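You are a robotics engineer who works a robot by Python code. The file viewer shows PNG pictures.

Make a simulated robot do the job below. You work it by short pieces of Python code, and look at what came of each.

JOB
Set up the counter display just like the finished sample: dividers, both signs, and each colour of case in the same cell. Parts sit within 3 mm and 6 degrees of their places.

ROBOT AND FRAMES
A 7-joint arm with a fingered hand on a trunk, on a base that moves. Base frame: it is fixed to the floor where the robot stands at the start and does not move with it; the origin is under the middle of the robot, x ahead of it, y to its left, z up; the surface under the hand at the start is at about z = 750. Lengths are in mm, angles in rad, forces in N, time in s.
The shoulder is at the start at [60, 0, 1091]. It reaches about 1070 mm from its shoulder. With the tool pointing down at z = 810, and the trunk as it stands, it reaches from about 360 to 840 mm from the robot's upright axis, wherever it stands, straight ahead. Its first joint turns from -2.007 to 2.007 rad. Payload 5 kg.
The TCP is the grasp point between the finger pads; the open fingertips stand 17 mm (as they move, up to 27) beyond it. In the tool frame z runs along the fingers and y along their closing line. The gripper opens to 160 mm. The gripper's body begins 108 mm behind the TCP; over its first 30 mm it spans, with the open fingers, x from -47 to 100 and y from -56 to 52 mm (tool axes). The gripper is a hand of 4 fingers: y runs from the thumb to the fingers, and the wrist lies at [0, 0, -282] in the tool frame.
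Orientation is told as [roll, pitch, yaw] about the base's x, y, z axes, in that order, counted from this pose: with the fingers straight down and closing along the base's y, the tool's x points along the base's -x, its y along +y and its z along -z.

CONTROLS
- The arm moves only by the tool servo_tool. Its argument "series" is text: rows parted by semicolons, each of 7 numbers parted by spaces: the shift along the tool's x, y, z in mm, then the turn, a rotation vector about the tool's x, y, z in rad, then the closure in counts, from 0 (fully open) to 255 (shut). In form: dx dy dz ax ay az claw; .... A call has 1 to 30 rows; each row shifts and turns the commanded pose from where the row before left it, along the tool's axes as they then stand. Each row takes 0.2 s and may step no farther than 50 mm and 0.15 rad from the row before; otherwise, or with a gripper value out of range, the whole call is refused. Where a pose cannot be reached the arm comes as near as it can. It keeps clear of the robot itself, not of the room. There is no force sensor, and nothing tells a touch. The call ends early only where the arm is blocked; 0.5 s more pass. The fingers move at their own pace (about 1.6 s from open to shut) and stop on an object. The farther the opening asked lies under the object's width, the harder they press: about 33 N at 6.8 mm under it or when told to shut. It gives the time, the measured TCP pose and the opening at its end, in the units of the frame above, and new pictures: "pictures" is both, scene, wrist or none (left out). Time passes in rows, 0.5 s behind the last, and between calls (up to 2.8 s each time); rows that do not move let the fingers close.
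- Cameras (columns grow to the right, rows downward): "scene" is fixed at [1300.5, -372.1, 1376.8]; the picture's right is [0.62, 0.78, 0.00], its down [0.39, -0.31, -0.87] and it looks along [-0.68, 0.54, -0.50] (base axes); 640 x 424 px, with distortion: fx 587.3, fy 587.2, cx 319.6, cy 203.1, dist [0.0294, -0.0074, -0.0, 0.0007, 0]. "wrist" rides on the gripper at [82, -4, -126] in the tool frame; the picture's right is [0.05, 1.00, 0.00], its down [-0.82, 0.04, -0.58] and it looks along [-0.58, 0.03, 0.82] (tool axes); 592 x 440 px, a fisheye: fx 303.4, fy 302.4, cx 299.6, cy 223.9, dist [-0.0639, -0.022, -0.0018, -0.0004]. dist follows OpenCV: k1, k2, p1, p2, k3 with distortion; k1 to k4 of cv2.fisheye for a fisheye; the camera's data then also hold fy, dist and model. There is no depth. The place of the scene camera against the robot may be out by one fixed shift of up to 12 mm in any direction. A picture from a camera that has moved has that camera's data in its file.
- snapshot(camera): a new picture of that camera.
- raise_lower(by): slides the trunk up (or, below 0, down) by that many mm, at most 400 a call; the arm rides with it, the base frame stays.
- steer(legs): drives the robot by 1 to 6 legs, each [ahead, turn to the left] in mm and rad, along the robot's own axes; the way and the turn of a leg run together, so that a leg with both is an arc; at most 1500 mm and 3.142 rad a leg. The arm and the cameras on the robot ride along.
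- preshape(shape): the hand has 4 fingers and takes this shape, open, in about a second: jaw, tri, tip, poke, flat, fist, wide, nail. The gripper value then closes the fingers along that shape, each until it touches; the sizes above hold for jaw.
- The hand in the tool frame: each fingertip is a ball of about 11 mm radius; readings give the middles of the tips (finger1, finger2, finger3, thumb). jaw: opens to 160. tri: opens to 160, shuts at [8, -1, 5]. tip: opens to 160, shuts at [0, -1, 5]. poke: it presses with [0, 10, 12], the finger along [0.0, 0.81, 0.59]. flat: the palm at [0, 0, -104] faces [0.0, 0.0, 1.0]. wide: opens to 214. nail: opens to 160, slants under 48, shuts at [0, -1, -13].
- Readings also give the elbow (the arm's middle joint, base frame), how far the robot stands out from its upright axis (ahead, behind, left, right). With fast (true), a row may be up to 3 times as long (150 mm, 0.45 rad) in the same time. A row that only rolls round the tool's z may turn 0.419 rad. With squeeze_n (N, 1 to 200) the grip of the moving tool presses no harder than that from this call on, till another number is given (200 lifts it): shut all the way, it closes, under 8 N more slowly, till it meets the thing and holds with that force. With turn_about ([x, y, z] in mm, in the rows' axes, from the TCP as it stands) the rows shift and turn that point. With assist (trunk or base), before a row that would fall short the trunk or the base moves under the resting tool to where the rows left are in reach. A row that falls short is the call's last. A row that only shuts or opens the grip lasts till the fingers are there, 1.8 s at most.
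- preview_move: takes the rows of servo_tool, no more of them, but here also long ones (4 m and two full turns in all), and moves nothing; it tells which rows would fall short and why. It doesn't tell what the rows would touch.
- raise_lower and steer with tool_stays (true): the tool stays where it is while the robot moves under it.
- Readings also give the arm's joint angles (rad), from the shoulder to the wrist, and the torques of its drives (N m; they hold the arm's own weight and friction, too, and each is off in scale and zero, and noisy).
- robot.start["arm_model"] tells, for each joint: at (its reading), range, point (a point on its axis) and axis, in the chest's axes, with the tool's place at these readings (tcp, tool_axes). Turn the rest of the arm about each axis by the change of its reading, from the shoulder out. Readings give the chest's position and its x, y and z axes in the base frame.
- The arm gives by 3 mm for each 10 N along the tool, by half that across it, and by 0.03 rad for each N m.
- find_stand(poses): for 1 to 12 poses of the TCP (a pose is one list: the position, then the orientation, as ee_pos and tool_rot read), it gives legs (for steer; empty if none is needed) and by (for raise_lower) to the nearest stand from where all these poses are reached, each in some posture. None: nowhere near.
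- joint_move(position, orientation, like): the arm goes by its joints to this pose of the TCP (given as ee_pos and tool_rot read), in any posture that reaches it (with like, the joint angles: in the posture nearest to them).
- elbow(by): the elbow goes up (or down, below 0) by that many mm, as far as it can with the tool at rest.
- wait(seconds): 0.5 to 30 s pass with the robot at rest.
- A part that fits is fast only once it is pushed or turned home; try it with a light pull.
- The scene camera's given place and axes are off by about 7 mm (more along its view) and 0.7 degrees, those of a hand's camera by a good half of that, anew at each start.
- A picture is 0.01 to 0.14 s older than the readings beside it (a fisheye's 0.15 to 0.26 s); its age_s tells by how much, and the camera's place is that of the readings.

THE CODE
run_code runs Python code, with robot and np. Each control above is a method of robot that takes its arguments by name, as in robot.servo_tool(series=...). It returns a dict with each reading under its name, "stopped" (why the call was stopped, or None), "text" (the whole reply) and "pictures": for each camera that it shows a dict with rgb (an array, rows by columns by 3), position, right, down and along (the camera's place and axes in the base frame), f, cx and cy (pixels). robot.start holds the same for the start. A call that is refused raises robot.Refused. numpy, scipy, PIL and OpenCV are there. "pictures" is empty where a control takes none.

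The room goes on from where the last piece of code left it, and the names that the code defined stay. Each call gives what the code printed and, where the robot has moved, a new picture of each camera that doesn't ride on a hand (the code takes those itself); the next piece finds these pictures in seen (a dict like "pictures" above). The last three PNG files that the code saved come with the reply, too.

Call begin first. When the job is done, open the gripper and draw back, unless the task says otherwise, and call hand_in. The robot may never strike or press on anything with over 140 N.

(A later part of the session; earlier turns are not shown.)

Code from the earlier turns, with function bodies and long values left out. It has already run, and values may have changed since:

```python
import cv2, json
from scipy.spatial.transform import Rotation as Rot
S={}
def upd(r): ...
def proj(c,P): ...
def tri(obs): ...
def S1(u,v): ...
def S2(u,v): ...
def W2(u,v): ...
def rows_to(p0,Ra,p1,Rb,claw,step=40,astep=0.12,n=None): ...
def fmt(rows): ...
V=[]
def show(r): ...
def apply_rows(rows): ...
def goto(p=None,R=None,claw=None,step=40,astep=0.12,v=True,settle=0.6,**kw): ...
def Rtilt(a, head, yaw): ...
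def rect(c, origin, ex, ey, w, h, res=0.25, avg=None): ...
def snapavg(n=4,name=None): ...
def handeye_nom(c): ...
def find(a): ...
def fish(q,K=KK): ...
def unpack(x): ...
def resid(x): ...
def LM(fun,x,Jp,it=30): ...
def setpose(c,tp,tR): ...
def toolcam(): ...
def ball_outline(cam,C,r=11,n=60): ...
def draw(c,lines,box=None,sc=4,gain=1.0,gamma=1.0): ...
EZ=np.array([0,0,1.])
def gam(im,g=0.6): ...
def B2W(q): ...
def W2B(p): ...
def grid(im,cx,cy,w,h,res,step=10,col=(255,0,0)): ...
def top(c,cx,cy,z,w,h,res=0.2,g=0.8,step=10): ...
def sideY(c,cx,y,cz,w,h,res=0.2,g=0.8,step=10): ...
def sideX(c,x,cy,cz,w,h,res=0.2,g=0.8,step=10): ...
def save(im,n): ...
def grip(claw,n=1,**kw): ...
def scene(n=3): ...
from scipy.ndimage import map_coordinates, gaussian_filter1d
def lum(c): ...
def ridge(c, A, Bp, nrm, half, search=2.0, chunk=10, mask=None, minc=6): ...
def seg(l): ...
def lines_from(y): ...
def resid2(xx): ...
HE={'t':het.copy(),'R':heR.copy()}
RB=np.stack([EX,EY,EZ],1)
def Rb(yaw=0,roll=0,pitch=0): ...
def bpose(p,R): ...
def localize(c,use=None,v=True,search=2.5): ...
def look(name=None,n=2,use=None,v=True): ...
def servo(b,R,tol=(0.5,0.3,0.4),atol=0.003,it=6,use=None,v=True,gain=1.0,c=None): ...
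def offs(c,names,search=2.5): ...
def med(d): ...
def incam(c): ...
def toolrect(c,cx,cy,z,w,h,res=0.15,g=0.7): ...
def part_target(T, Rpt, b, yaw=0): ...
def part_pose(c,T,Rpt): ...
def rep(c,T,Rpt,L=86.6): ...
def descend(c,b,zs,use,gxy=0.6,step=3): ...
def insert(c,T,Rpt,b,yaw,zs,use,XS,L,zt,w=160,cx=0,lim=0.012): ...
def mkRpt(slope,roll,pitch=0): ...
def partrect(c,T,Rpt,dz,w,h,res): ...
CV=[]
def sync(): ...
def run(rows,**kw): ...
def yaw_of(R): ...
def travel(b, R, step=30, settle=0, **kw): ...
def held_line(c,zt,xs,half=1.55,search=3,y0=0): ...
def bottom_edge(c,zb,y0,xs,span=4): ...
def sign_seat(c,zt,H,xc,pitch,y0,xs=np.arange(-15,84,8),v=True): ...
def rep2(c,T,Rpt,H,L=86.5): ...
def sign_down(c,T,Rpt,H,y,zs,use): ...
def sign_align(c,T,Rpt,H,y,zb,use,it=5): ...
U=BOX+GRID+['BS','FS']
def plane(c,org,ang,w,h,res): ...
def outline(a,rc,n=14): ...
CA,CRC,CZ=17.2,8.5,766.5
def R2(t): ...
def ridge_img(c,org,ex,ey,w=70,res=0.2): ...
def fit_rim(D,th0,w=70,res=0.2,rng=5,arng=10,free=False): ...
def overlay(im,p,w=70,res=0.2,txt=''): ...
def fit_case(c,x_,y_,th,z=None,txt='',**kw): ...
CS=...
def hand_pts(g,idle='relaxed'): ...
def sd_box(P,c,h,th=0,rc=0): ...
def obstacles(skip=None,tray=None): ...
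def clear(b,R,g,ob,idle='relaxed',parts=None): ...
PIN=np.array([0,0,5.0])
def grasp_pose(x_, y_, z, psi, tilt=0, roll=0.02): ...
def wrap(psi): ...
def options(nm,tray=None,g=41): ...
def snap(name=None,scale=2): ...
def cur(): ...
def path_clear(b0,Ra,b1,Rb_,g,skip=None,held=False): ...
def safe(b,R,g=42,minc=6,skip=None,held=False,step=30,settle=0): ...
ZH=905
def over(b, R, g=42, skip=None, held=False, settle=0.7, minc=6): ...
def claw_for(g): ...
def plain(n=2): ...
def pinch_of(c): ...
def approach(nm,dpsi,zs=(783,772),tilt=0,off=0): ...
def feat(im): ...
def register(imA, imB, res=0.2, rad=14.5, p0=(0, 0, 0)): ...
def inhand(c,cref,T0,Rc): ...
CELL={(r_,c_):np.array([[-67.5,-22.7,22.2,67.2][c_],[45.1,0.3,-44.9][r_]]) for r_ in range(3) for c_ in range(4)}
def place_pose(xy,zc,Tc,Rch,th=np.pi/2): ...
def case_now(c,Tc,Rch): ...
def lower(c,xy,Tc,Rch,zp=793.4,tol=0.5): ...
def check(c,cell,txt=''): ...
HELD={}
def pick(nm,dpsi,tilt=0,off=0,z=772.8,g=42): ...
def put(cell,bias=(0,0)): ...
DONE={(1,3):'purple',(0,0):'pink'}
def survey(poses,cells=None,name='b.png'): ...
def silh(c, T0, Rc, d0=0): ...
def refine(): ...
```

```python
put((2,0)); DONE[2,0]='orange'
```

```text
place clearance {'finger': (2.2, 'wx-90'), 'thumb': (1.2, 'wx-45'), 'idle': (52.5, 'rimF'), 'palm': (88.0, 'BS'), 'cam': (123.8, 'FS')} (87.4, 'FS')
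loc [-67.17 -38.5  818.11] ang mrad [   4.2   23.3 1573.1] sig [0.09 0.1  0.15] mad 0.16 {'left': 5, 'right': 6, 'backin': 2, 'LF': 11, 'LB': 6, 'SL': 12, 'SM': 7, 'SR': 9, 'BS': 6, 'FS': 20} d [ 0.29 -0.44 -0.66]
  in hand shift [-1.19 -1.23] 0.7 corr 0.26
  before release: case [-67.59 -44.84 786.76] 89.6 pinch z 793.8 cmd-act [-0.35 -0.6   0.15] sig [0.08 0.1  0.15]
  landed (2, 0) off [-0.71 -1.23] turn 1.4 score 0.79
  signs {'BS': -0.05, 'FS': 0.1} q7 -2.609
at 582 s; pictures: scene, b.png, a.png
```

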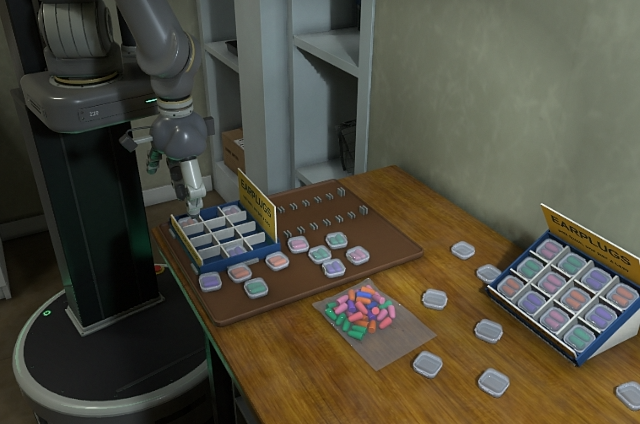

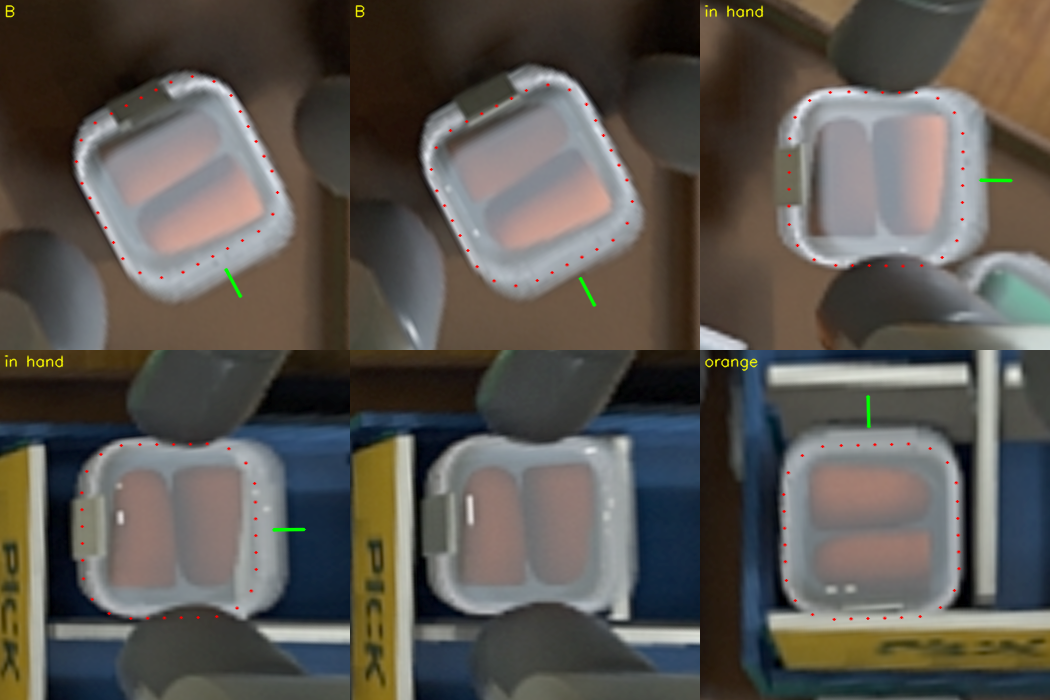

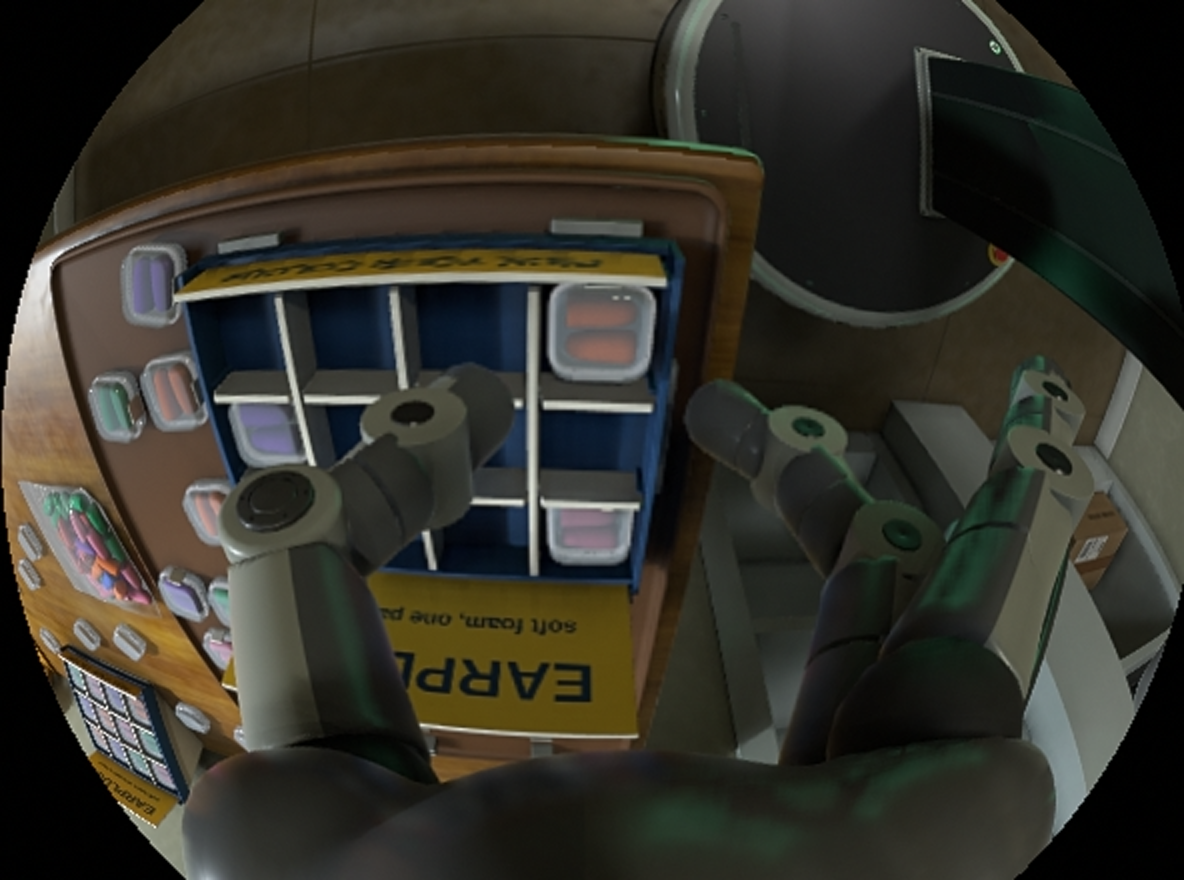

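```python
for cell,psi,sg in (((0,1),np.pi/2,1),((0,2),-np.pi/2,-1),((0,3),-np.pi/2,-1),((2,1),np.pi/2,0),((2,2),-np.pi/2,0),((1,1),np.pi/2,0),((1,2),-np.pi/2,0)):
    for t in ((0.15,0.25,0.35) if sg else (0,)):
        b,R=grasp_pose(*CELL[cell],793.5,psi,sg*t); d=clear(b,R,32,obstacles(),'droop'); e=clear(b,R,46,obstacles())
        ob={k:v for k,v in obstacles().items() if k=='BS'}; f=clear(b,R,40,ob,'droop')
        print(cell,sg*t,'droop',d['idle'],'relaxed',e['idle'],'palm',d['palm'],'to sign',f['thumb'][0],f['finger'][0],f['idle'][0])
k=CS['D']
for t in (0.25,0.35):
    b,R=grasp_pose(k[1],k[2],773,np.radians(k[3]),t); print(clear(b,R,42,obstacles('D')),clear(b,R,42,obstacles('D'),'droop')['idle'])
```

```text
(0, 1) 0.15 droop (-2.1, 'BS') relaxed (13.6, 'BS') palm (50.6, 'BS') to sign 12.2 14.1 -2.1
(0, 1) 0.25 droop (2.4, 'BS') relaxed (17.3, 'BS') palm (54.9, 'BS') to sign 12.2 14.1 2.4
(0, 1) 0.35 droop (7.5, 'BS') relaxed (21.9, 'BS') palm (59.9, 'BS') to sign 12.2 14.1 7.5
(0, 2) -0.15 droop (-2.5, 'BS') relaxed (13.2, 'BS') palm (50.6, 'BS') to sign 12.2 14.1 -2.5
(0, 2) -0.25 droop (2.0, 'BS') relaxed (17.0, 'BS') palm (54.9, 'BS') to sign 12.2 14.1 2.0
(0, 2) -0.35 droop (7.2, 'BS') relaxed (21.5, 'D') palm (59.9, 'BS') to sign 12.2 14.1 7.2
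(0, 3) -0.15 droop (6.8, 'D') relaxed (26.5, 'D') palm (50.6, 'BS') to sign 12.2 16.5 35.4
(0, 3) -0.25 droop (4.4, 'D') relaxed (22.9, 'D') palm (54.9, 'BS') to sign 12.2 16.5 38.0
(0, 3) -0.35 droop (2.6, 'D') relaxed (19.3, 'D') palm (59.9, 'BS') to sign 12.2 16.5 41.3
(2, 1) 0 droop (18.0, 'wx-90') relaxed (53.2, 'FS') palm (87.5, 'BS') to sign 99.1 102.2 72.2
(2, 2) 0 droop (9.4, 'E') relaxed (31.2, 'C') palm (87.5, 'BS') to sign 99.1 102.2 72.1
(1, 1) 0 droop (18.0, 'wx-90') relaxed (33.0, 'BS') palm (57.4, 'BS') to sign 54.0 57.1 27.4
(1, 2) 0 droop (9.4, 'C') relaxed (31.2, 'C') palm (57.4, 'BS') to sign 54.0 57.1 27.3
{'finger': (25.7, 'A'), 'thumb': (20.8, 'E'), 'idle': (1.9, 'G'), 'palm': (44.8, 'BS'), 'cam': (63.4, 'BS')} (6.0, 'A')
{'finger': (24.0, 'A'), 'thumb': (19.2, 'E'), 'idle': (-1.7, 'G'), 'palm': (36.4, 'BS'), 'cam': (59.3, 'BS')} (4.7, 'A')
at 582 s; pictures: none, as the robot has not moved
```

```python
b0,Ra=cur(); safe([b0[0],b0[1],ZH],Ra,46,-3,step=25)
safe([170,-10,ZH],Rb(0),46)
for cl,sq in ((claw_for(31),200),(255,200),(claw_for(42),200),(claw_for(31),6),(255,6),(claw_for(42),6)):
    r=grip(cl,squeeze_n=sq); r=upd(robot.wait(seconds=2.5)); print(cl,sq,r['opening'],r['fingertips'])
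```

```text
206 200 30.9 [[30.4, 123.0, -13.3], [-0.7, 26.6, 6.1], [-30.4, 123.4, -14.2], [0.3, -27.6, 4.2]]
255 200 0.0 [[30.2, 102.1, 1.9], [-0.3, 7.7, 5.3], [-29.9, 94.0, 5.0], [0.3, -8.6, 3.2]]
188 200 42.0 [[30.1, 122.1, -12.2], [0.1, 31.1, 5.9], [-29.6, 124.6, -14.8], [0.9, -34.3, 4.1]]
206 6 31.0 [[30.1, 125.6, -15.4], [-0.7, 26.0, 7.2], [-29.6, 124.6, -14.8], [-0.2, -27.5, 3.1]]
255 6 0.0 [[30.0, 94.0, 5.5], [0.6, 6.5, 7.1], [-29.0, 94.4, 5.0], [-0.2, -11.7, 4.7]]
188 6 42.1 [[29.9, 125.2, -15.2], [-0.2, 31.0, 5.5], [-30.1, 125.8, -15.0], [-0.4, -33.8, 3.6]]
at 612 s; pictures: scene
```

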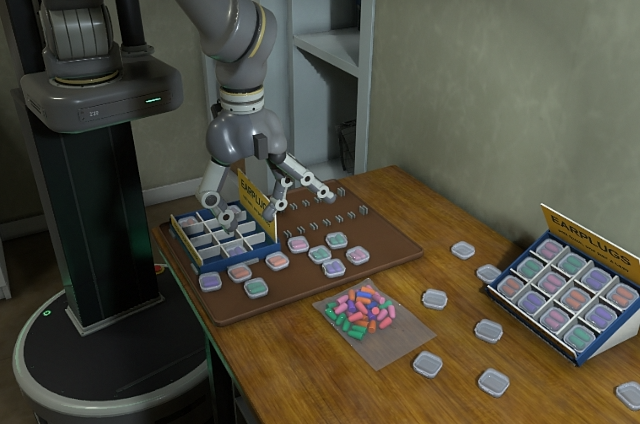

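```python
def pick(nm,dpsi,tilt=0,off=0,z=772.8,g=42,hold=29):
    k=CS[nm]; b,R=grasp_pose(k[1],k[2],797,wrap(np.radians(k[3]+dpsi)),tilt)
    b2,R2_=grasp_pose(k[1],k[2],z,wrap(np.radians(k[3]+dpsi)),tilt); b2=b2+off*(RB.T@R2_[:,1])
    print(nm,'model clearance',clear(b2,R2_,g,obstacles(nm)),'droop',clear(b2,R2_,g,obstacles(nm),'droop')['idle'])
    b0,Ra=cur()
    if b0[2]<ZH-1: safe([b0[0],b0[1],ZH],Ra,46,-3,step=25)
    grip(claw_for(g))
    over(b,R,g)
    c,ims=approach(nm,dpsi,(782,z),tilt,off)
    if pinch_of(c)[2]>z+1.2:
        goto(S['cp']+[0,0,-1.0],v=False); c=plain(); print('  pinch z',pinch_of(c)[2])
    T0=c['eR'].T@(B2W([k[1],k[2],CZ])-c['ep']); Rc=c['eR'].T@RB@Rot.from_euler('z',np.radians(k[3])).as_matrix()
    p,s,ov=fit_case(c,k[1],k[2],np.radians(k[3]),rng=2.4,arng=4)
    if s>0.55: T0=c['eR'].T@(B2W([p[0],p[1],CZ])-c['ep'])
    cref=c
    r=grip(claw_for(hold),squeeze_n=6); print('  opening',r['opening'],r['fingertips'])
    goto(S['cp']+[0,0,6],step=2,v=False,settle=0); goto(S['cp']+[0,0,24],step=6,v=False); print('  opening',S['r']['opening'],S['r']['fingertips'])
    c=plain(3); Tc,Rch,s,ov=inhand(c,cref,T0,Rc); ims.append(ov); print('  Tc',Tc)
    HELD.update(nm=nm,Tc=Tc,Rch=Rch,cref=cref,T0=T0,Rc=Rc,ims=ims[1:],k=CS[nm],c=c)
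    save(np.hstack(HELD['ims']),'b.png')
    if not(27<S['r']['opening']<40) or s<0.7: raise RuntimeError('grip doubtful')
    CS.pop(nm)
def refine():
    Rc=HELD['Rc']; k=0 if abs(Rc[0,0])>0.7 else 1
    if k==1: return
    e=silh(HELD['c'],HELD['T0'],Rc); e2=silh(HELD['cref'],HELD['T0'],Rc); ax=Rc[:,0]; cur_=ax@(HELD['Tc']-HELD['T0'])
    print('  outline',np.round(e,2).tolist(),'before grip',np.round(e2,2).tolist(),'was',round(cur_,2))
    for ee,add in ((e,0),(e2,cur_)):
        if min(ee[0][1],ee[1][1])>0.02 and abs(ee[0][0]-ee[1][0])<2:
            new=(ee[0][0]+ee[1][0])/2+add+0.7*np.sign(ax[0]); HELD['Tc']=HELD['Tc']+ax*(new-cur_); print('  now',round(new,2),HELD['Tc']); return
pick('D',0,tilt=0.25); refine()
print(upd(robot.wait(seconds=2))['fingertips'])
```

```text
D model clearance {'finger': (25.7, 'A'), 'thumb': (20.8, 'E'), 'idle': (1.7, 'G'), 'palm': (44.6, 'BS'), 'cam': (63.4, 'BS')} droop (6.0, 'A')
  pinch [174.1  -10.36 795.15] case [171.78  -9.01] -2.4 score 0.54 cmd-act [0.2  0.1  1.85]
  pinch [172.16  -8.81 784.62] case [173.48  -8.99] -4.4 score 0.54 cmd-act [-0.18 -0.11 -0.77]
  pinch [173.33  -8.55 773.82] case [172.87  -9.07] -1.9 score 0.49 cmd-act [-0.03 -0.56 -1.79]
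  opening 31.0 [[30.9, 114.5, -5.6], [0.0, 24.3, 6.1], [-30.0, 98.8, 3.8], [-0.4, -30.0, 4.1]]
  opening 31.0 [[30.7, 109.2, -2.5], [0.0, 24.7, 5.8], [-29.9, 109.1, -3.1], [-0.4, -30.0, 4.1]]
  in hand shift [-0.58 -0.57] -0.1 corr 0.954
  Tc [ 2.2  -1.1  11.98]
  outline [[1.7, 0.0], [-1.08, 0.06]] before grip [[-0.3, 0.07], [-1.08, 0.13]] was -0.58
  now -1.97 [ 3.55 -1.07 11.63]
[[30.7, 109.2, -2.5], [0.0, 24.7, 5.8], [-29.9, 109.1, -3.1], [-0.4, -30.0, 4.1]]
at 626 s; pictures: scene, b.png
```

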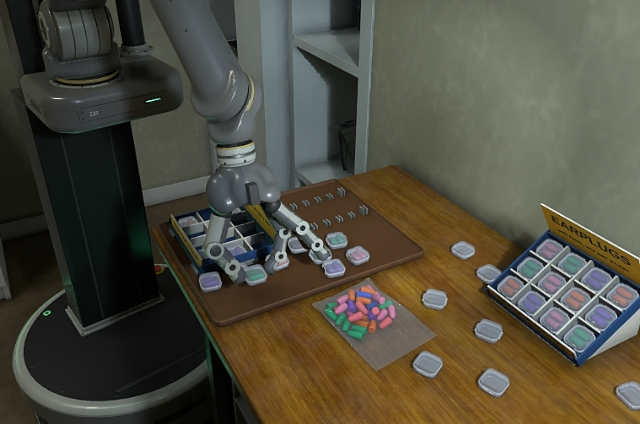

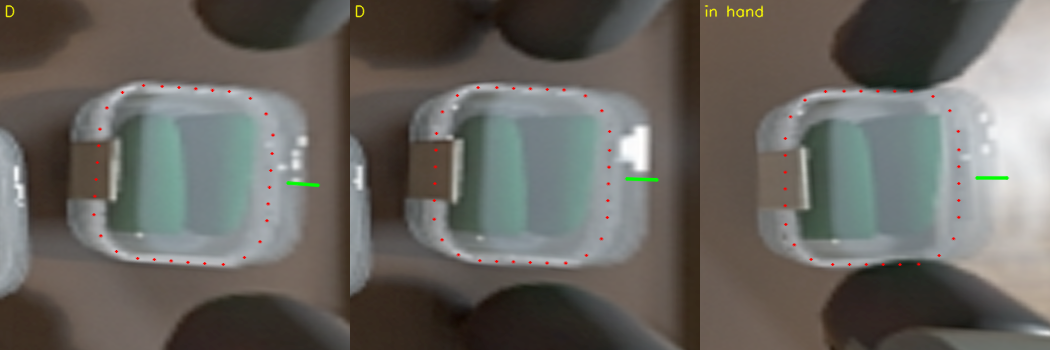

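```python
for c in (CV[0],CV[1],CV[4],CV[5]):
    p,s,ov=fit_case(c,173,-10,np.radians(-2.5)); print(W2B(c['position']).round(0),c['sig'],p[:2],round(np.degrees(p[2]),1),round(s,2))
# support of the case's cross-section as seen at different slants (case A and C)
rows_=[]
for c in V:
    if 'ep' not in c or c['rd']['t']>560 or (c['i']>=24 and ('sig' not in c or c['sig'].max()>0.25)): continue
    cb=W2B(c['position'])
    for nm in 'AC':
        k=CS[nm]
        for a in (0,90,180,270):
            th=np.radians(k[3]+a); u=np.array([np.cos(th),np.sin(th),0]); v=np.array([-u[1],u[0],0]); ctr=np.array([k[1],k[2],CZ]); d=ctr-cb
            if d@u>20 and abs(d@v)<35 and cb[2]<1060: rows_.append((c['i'],nm,a,d@u,-d[2]))
print(len(rows_)); 
rows_.sort(key=lambda r:r[3]/r[4]); sel=rows_[::max(1,len(rows_)//20)][:20]
ims=[]
for i,nm,a,L,H in sel:
    k=CS[nm]; th=np.radians(k[3]+a); u=RB@np.array([np.cos(th),np.sin(th),0]); v=np.cross(EZ,u)
    im=grid(gam(rect(V[i],B2W([k[1],k[2],CZ]),u,v,66,44,0.2),0.8),0,0,66,44,0.2,10,(0,255,255)); cv2.putText(im,f'{nm}{a} L{L:.0f} H{H:.0f}',(90,210),0,0.5,(255,255,0),1)
    far=-L+(L+17)*H/(H-6.5); near=-L+(L-17)*H/(H+7)
    for e in (far,near): uu=int((e+33)/0.2); cv2.line(im,(uu,60),(uu,85),(255,0,0),1); cv2.line(im,(uu,135),(uu,160),(255,0,0),1)
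    ims.append(im)
while len(ims)%4: ims.append(ims[0]*0)
save(np.vstack([np.hstack(ims[i:i+4]) for i in range(0,len(ims),4)]),'a.png')
```

```text
[114. -41. 947.] [0.15 0.42 0.59] [174.28 -10.26] -2.7 0.87
[112.  42. 945.] [0.16 0.7  0.69] [173.73  -8.95] -3.1 0.84
[204. -42. 952.] [0.39 0.15 0.34] [173.64  -9.55] -3.2 0.84
[211. -37. 953.] [0.44 0.18 0.41] [173.62  -9.42] -3.3 0.83
97
at 626 s; pictures: a.png
```

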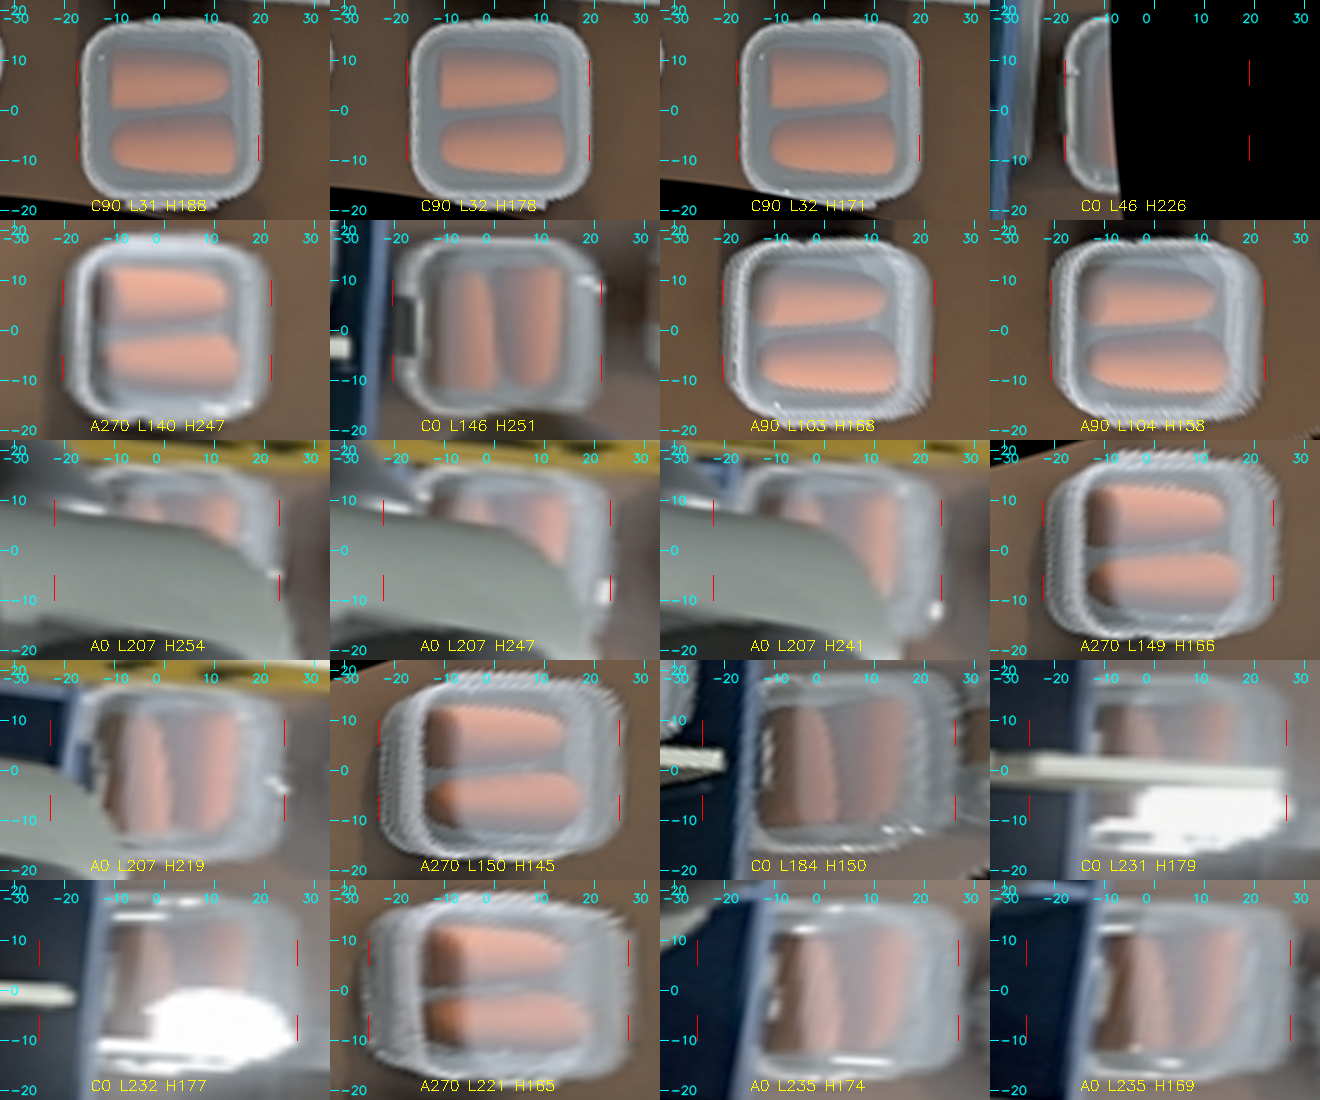

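```python
ax=HELD['Rc'][:,0]; HELD['Tc']=HELD['Tc']+ax*(-0.9-ax@(HELD['Tc']-HELD['T0'])); print(HELD['Tc'])
_hp=hand_pts
def hand_pts(g,idle='relaxed'):
    if idle!='droop' or S.get('full_droop'): return _hp(g,idle)
    a=_hp(g,'relaxed'); b=_hp(g,'droop'); return (a[0]*0.3+b[0]*0.7,a[1],a[2])
put((0,1)); DONE[0,1]='green'
```

```text
[ 2.51 -1.09 11.9 ]
place clearance {'finger': (2.6, 'wx-45'), 'thumb': (1.4, 'wx0'), 'idle': (7.8, 'BS'), 'palm': (54.7, 'BS'), 'cam': (93.7, 'FS')} (18.4, 'BS')
loc [-23.02  32.55 815.56] ang mrad [ 251.9   19.3 1591.9] sig [0.06 0.07 0.08] mad 0.17 {'left': 10, 'right': 12, 'backin': 3, 'LF': 20, 'LB': 16, 'SL': 12, 'SM': 13, 'SR': 15, 'BS': 6, 'FS': 9} d [ 1.1  -0.33 -0.37]
  in hand shift [-3.61 -0.26] 4.2 corr 0.704
  before release: case [-23.01  45.05 787.07] 90.1 pinch z 794.4 cmd-act [ 0.14 -0.9  -2.2 ] sig [0.06 0.06 0.1 ]
  landed (0, 1) off [0.48 3.99] turn 1.3 score 0.75
  signs {'BS': 0.0, 'FS': None} q7 -2.552
at 644 s; pictures: scene, b.png, a.png
```

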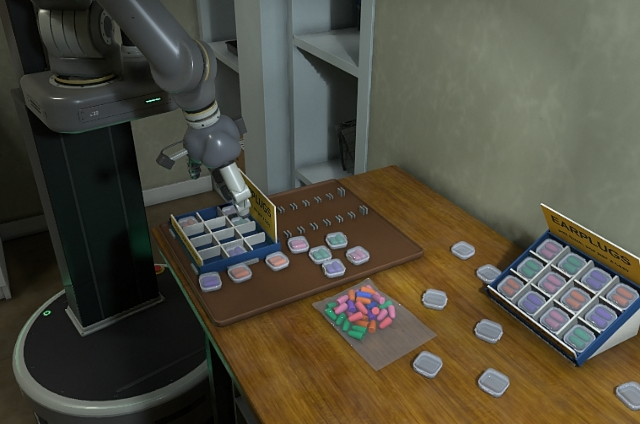

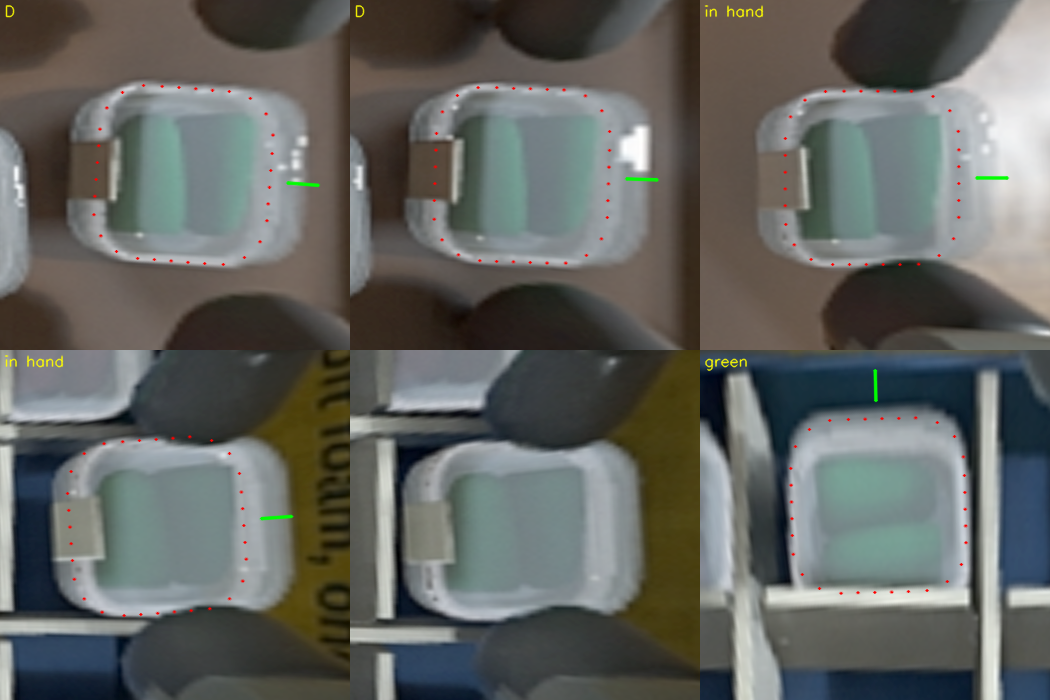

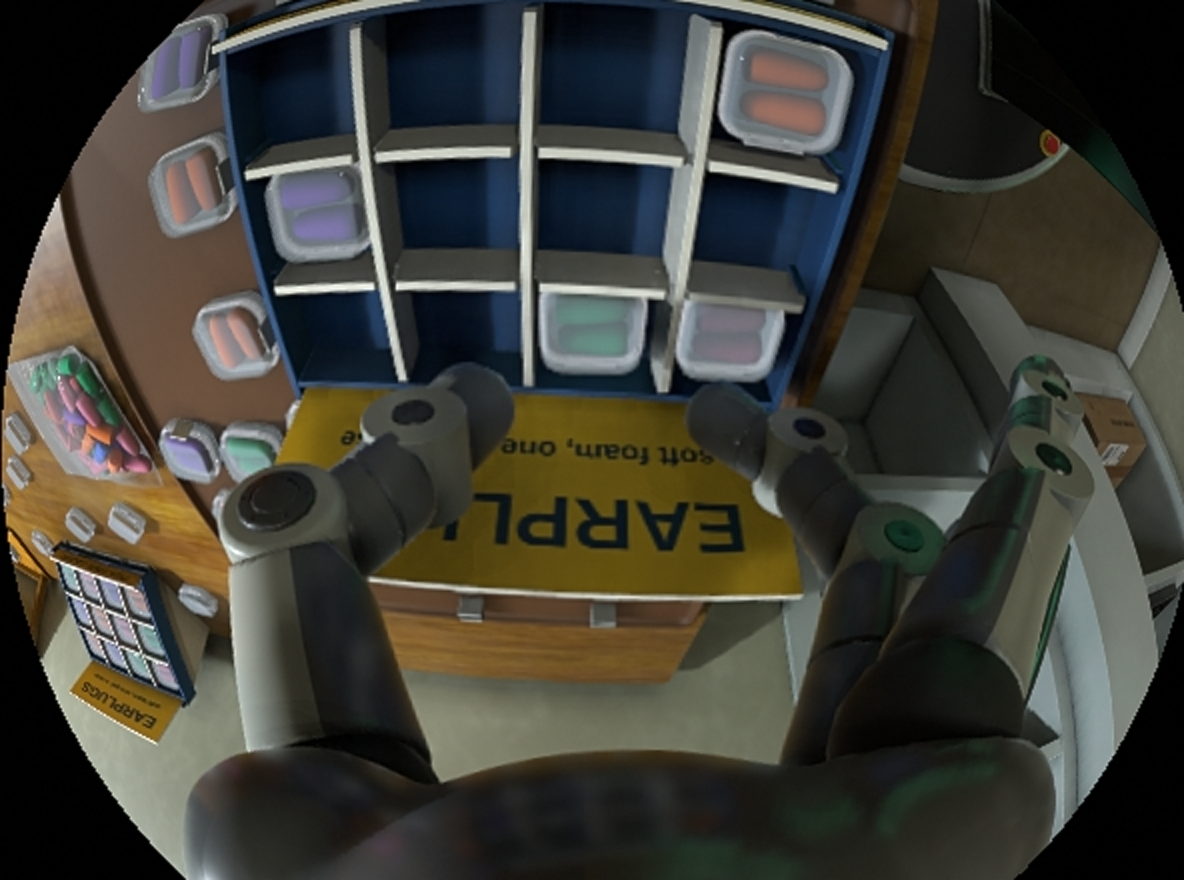

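```python
out=survey([([40,35,885],0),([10,-35,885],0)])
```

```text
camera [ -48.   31. 1019.] sig [0.15 0.11 0.21]
  landed (1, 3) off [-0.48 -1.  ] turn -0.5 score 0.8
  landed (0, 0) off [-1.74  0.11] turn 1.8 score 0.94
  landed (2, 0) off [-1.12 -0.65] turn 1.3 score 0.88
  landed (0, 1) off [0.58 0.73] turn 2.1 score 0.95
camera [ -78.  -39. 1018.] sig [0.13 0.12 0.15]
  landed (1, 3) off [ 0.6  -3.06] turn 17.4 score 0.42
  landed (0, 0) off [-1.5  -0.56] turn -0.5 score 0.82
  landed (2, 0) off [-1.12 -0.15] turn 0.4 score 0.96
  landed (0, 1) off [ 0.66 -0.56] turn 0.2 score 0.74
at 651 s; pictures: scene, b.png
```

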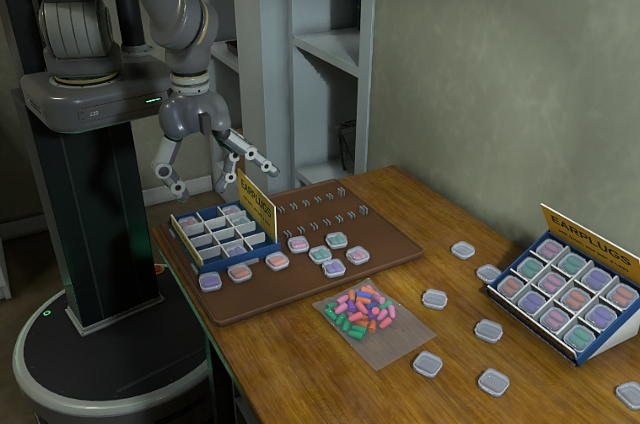

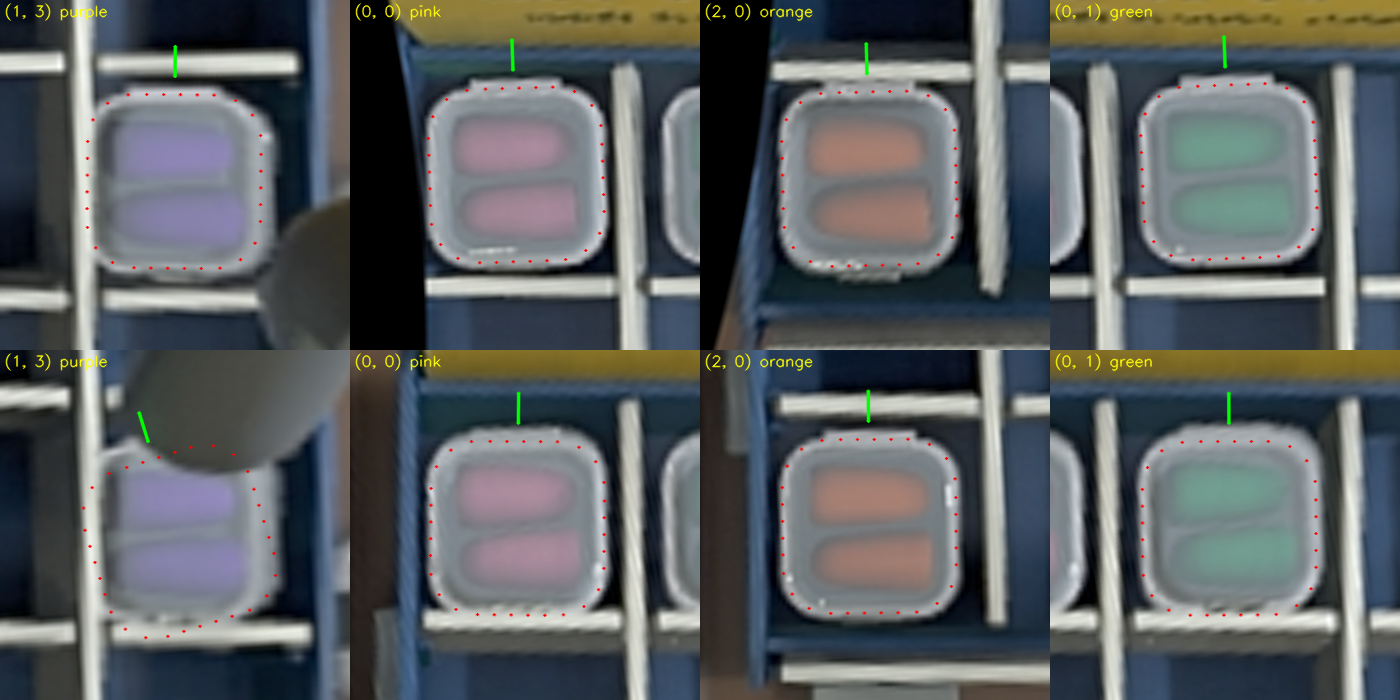

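```python
def options(nm,tray=None,g=41):
    k=(CS if tray is None else tray)[nm]
    for lab,d in (('+90',0),('-90',180),('tabA',90),('tabB',-90)):
        psi=wrap(np.radians(k[3]+d)); b,R=grasp_pose(k[1],k[2],773.2,psi); ob=obstacles(nm,tray)
        a=clear(b,R,g+(3 if lab[0]=='t' else 0),ob); d_=clear(b,R,g,ob,'droop')
        if min(a['finger'][0],a['thumb'][0])>-4: print(nm,k[0],lab,round(np.degrees(psi)),'fin',a['finger'],'th',a['thumb'],'idle',a['idle'],'droop',d_['idle'])
for nm in CS: options(nm)
```

```text
A orange +90 7 fin (0.4, 'F') th (6.3, 'C') idle (10.4, 'I') droop (1.3, 'I')
A orange -90 -173 fin (5.7, 'C') th (-1.0, 'F') idle (9.3, 'FS') droop (-2.6, 'E')
F pink tabB -100 fin (-2.7, 'G') th (0.7, 'hold') idle (16.5, 'H') droop (-4.6, 'H')
G green tabA -1 fin (-0.7, 'I') th (8.7, 'A') idle (38.9, 'J') droop (14.6, 'J')
G green tabB -181 fin (8.0, 'A') th (-2.7, 'I') idle (11.7, 'C') droop (-0.1, 'A')
H purple tabB -9 fin (-2.9, 'J') th (19.2, 'G') idle (25.3, 'rimR') droop (10.6, 'rimR')
I green +90 -100 fin (-1.0, 'J') th (19.8, 'hold') idle (23.0, 'H') droop (-2.7, 'H')
I green -90 80 fin (20.4, 'hold') th (-2.3, 'J') idle (29.1, 'hold2') droop (13.7, 'hold')
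I green tabA -10 fin (27.7, 'J') th (2.0, 'G') idle (22.1, 'rimB') droop (12.2, 'rimB')
I green tabB -190 fin (4.0, 'F') th (26.0, 'J') idle (-12.5, 'BS') droop (-4.6, 'A')
at 651 s; pictures: none, as the robot has not moved
```

```python
def refine(prior=None):
    Rc=HELD['Rc']
    if abs(Rc[0,0])<0.7: return
    e=silh(HELD['c'],HELD['T0'],Rc); e2=silh(HELD['cref'],HELD['T0'],Rc); ax=Rc[:,0]; cur_=ax@(HELD['Tc']-HELD['T0']); est=[]
    print('  outline',np.round(e,2).tolist(),'before grip',np.round(e2,2).tolist(),'was',round(cur_,2))
    for ee,add in ((e,0),(e2,cur_)):
        if min(ee[0][1],ee[1][1])>0.03 and abs(ee[0][0]-ee[1][0])<1.6: est.append((ee[0][0]+ee[1][0])/2+add+0.3*np.sign(ax[0]))
    new=np.mean(est) if est else cur_
    if prior is not None:
        c=HELD['cref']; pr=ax@(c['eR'].T@(B2W([prior[0],prior[1],CZ])-c['ep'])-HELD['T0'])+cur_; print('  prior',round(pr,2))
        if abs(pr-new)<2.5: new=0.65*new+0.35*pr
    HELD['Tc']=HELD['Tc']+ax*(new-cur_); print('  now',round(new,2),HELD['Tc'])
pr=CS['I'][1:3]
pick('I',180,off=1.8,z=773.2,g=41.5); refine(pr)
```

```text
I model clearance {'finger': (19.0, 'hold'), 'thumb': (-1.1, 'J'), 'idle': (28.1, 'hold2'), 'palm': (74.1, 'BS'), 'cam': (40.6, 'BS')} droop (14.9, 'hold')
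  pinch [115.23 181.58 797.57] case [113.63 180.42] -100.3 score 0.79 cmd-act [-0.23 -0.15 -0.57]
  pinch [111.47 181.15 782.47] case [114.04 181.05] -100.2 score 0.8 cmd-act [ 0.14 -0.55 -1.  ]
  pinch [110.94 181.72 773.34] case [113.48 181.21] -100.2 score 0.78 cmd-act [ 1.46 -0.91 -1.1 ]
  opening 31.8 [[30.0, 102.7, 0.5], [-0.1, 24.9, 5.7], [-29.9, 100.6, 2.1], [-0.1, -29.1, 4.5]]
  opening 31.9 [[29.3, 96.1, 4.0], [-0.1, 24.9, 5.7], [-30.1, 96.4, 3.9], [-0.1, -28.5, 4.4]]
  in hand shift [ 0.34 -2.03] -1.5 corr 0.927
  Tc [ 0.38 -0.71 11.82]
  outline [[-1.62, 0.07], [-1.52, 0.11]] before grip [[-1.22, 0.07], [-1.52, 0.15]] was 0.34
  prior -0.11
  now -0.69 [-0.65 -0.72 11.82]
at 665 s; pictures: scene, b.png
```

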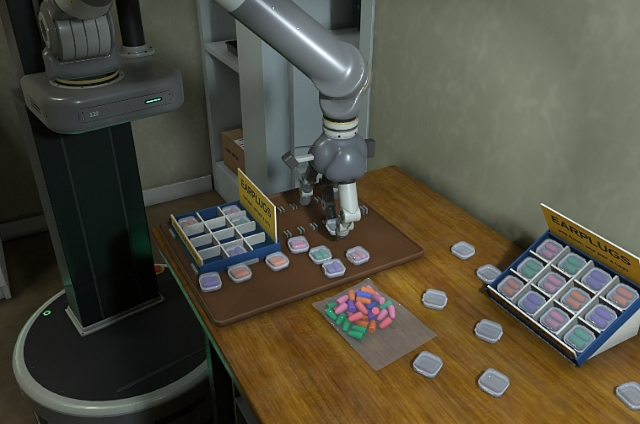

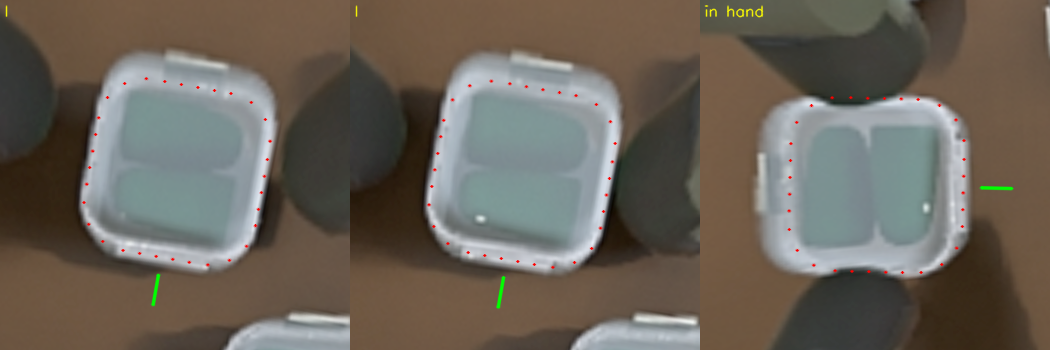

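```python
S['full_droop']=True
put((2,3)); DONE[2,3]='green'
```

```text
place clearance {'finger': (2.1, 'wx90'), 'thumb': (1.0, 'wx45'), 'idle': (19.1, 'C'), 'palm': (87.5, 'BS'), 'cam': (58.9, 'BS')} (47.6, 'rimR')
loc [ 69.84 -37.3  818.38] ang mrad [    5.    -19.8 -1544.6] sig [0.08 0.07 0.14] mad 0.16 {'left': 5, 'right': 8, 'backin': 10, 'backout': 7, 'LF': 17, 'LB': 20, 'SL': 9, 'SM': 15, 'SR': 7, 'FS': 8} d [ 0.22 -0.72  0.  ]
  in hand shift [ 1.51 -1.78] 0.3 corr 0.739
  before release: case [ 67.23 -44.44 786.98] 89.9 pinch z 793.8 cmd-act [-0.04 -1.01 -1.2 ] sig [0.08 0.07 0.15]
  landed (2, 3) off [-0.14  1.14] turn 1.7 score 0.81
  signs {'BS': None, 'FS': -0.2} q7 0.133
at 685 s; pictures: scene, b.png, a.png
```

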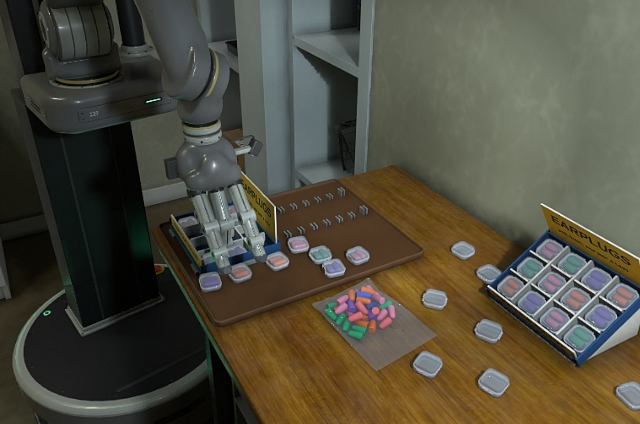

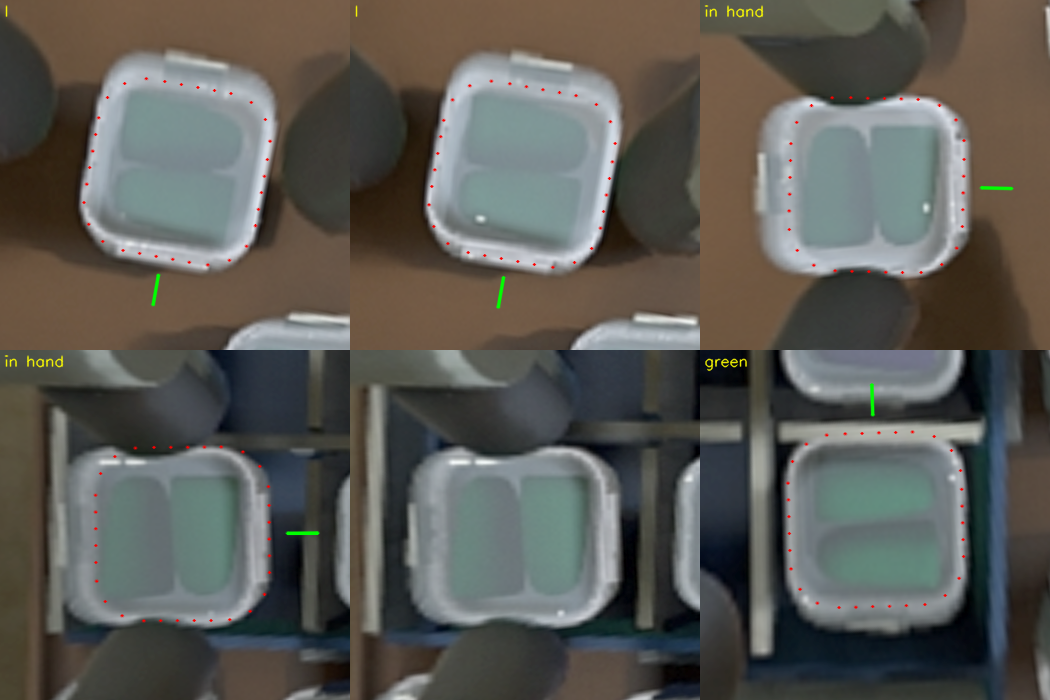

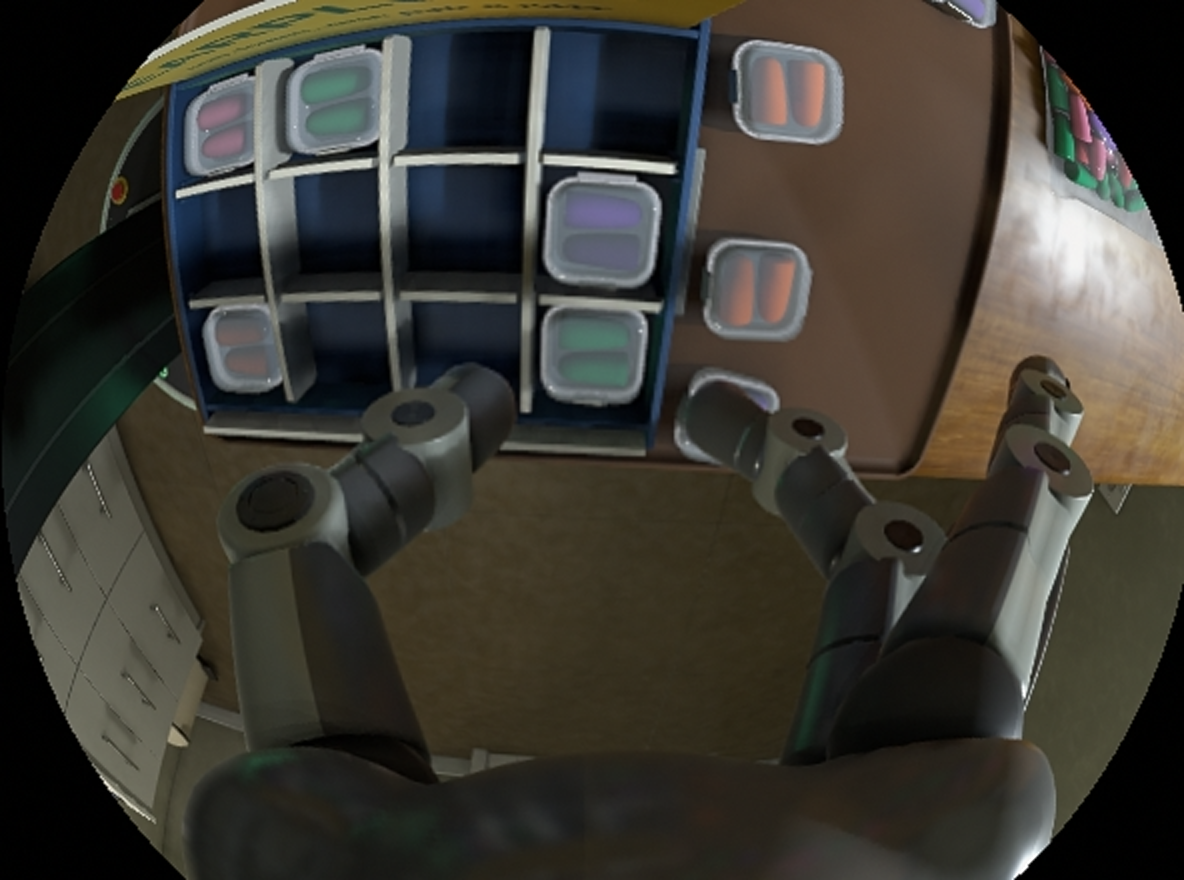

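```python
print(PIN, S['r']['text'])
c=scene(); save(cv2.resize(c['rgb'],None,fx=2,fy=2,interpolation=cv2.INTER_CUBIC),'a.png')
```

```text
[0. 0. 5.] t: 684.9
ee_pos: [527.8, 21.6, 823.7]
tool_rot: [0.019, 0.005, -1.703]
opening: 45.8
shape: tip
fingertips: [[29.9, 123.7, -16.1], [-0.6, 33.5, 6.3], [-30.1, 126.3, -14.6], [0.1, -35.4, 4.6]]
joint angles: [0.098, 0.49, 0.164, 2.084, -0.309, 0.646, 0.133]
joint torques: [-0.76, -21.2, 1.14, -6.57, 0.09, -0.11, 0.02]
elbow: [277.2, -16.0, 1413.2]
trunk travel left (down, up): [-700.0, 290.0]
robot x, y, heading: [-1.0, -2.5, -0.003]
stands out: [670.0, 302.0, 345.0, 345.0]
chest position: [0.5, -0.5, 1091.6]
chest axes: [[1.0, 0.0, -0.0001], [0.0, 1.0, -0.0001], [0.0001, 0.0001, 1.0]]
at 685 s; pictures: a.png
```

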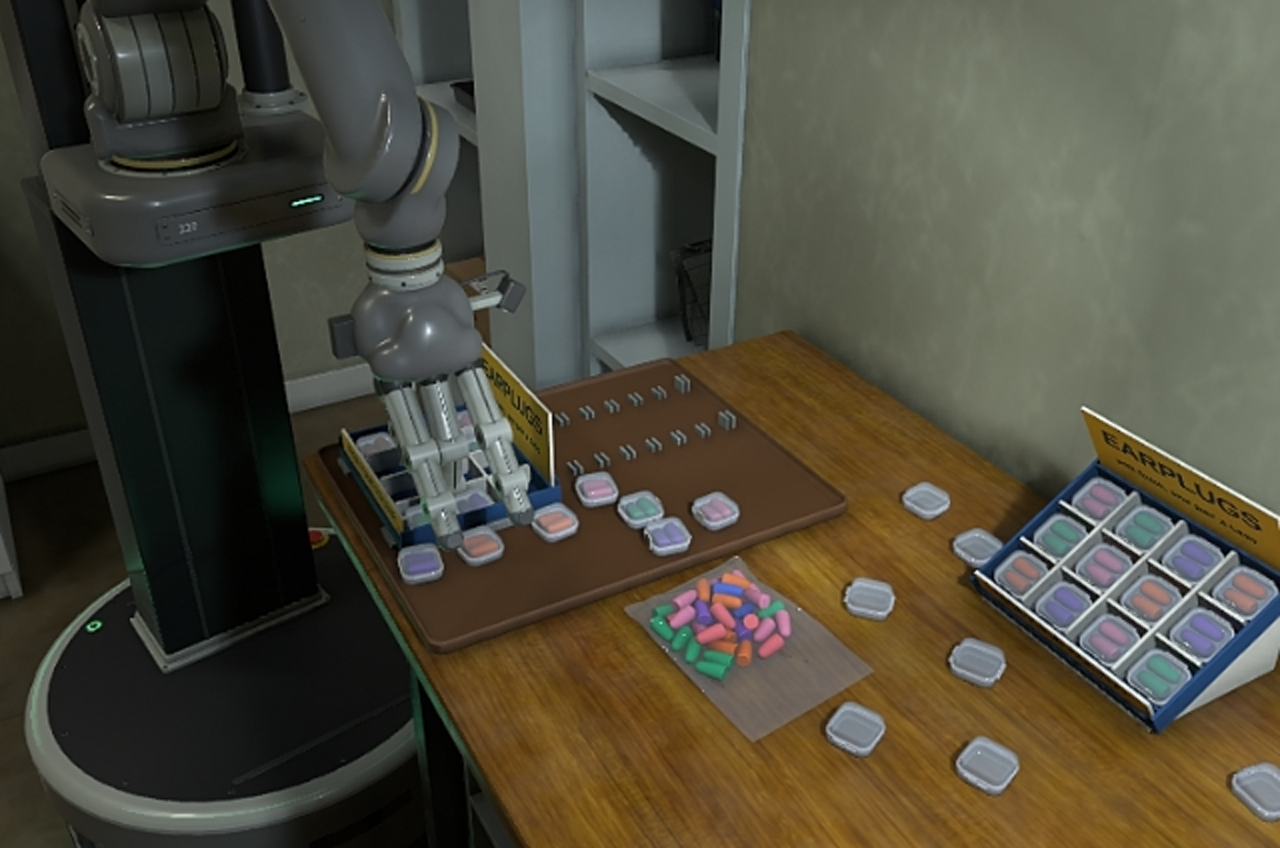

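```python
options('J')
k=CS['J']; b,R=grasp_pose(k[1],k[2],830,wrap(np.radians(k[3]+180)))
over(b,R,46); c=plain(3)
ims=[]
for nm in 'FGHJ':
    k=CS[nm]; p,s,ov=fit_case(c,k[1],k[2],np.radians(k[3]),txt=nm); print(nm,k[1:],p[:2],np.degrees(p[2]),s); ims.append(ov)
save(np.hstack(ims),'b.png'); save(top(c,140,140,CZ,200,180,0.25),'a.png')
```

```text
J pink +90 94 fin (28.8, 'G') th (1.1, 'rimR') idle (22.1, 'hold') droop (12.2, 'F')
J pink -90 -86 fin (4.2, 'rimR') th (26.8, 'G') idle (69.7, 'rimR') droop (35.5, 'rimR')
F [np.float64(93.4), np.float64(112.0), np.float64(-10.2)] [ 92.04 112.22] -19.988329480958935 0.17366286193174255
G [np.float64(140.1), np.float64(131.2), np.float64(-90.8)] [140.75 132.31] -92.74210566137752 0.315869100385723
H [np.float64(187.5), np.float64(132.9), np.float64(80.9)] [187.77 132.8 ] 83.11892934325584 0.6950649650690891
J [np.float64(175.5), np.float64(191.3), np.float64(94.3)] [175.64 191.13] 92.99829359469183 0.8179781173284013
at 690 s; pictures: scene, b.png, a.png
```

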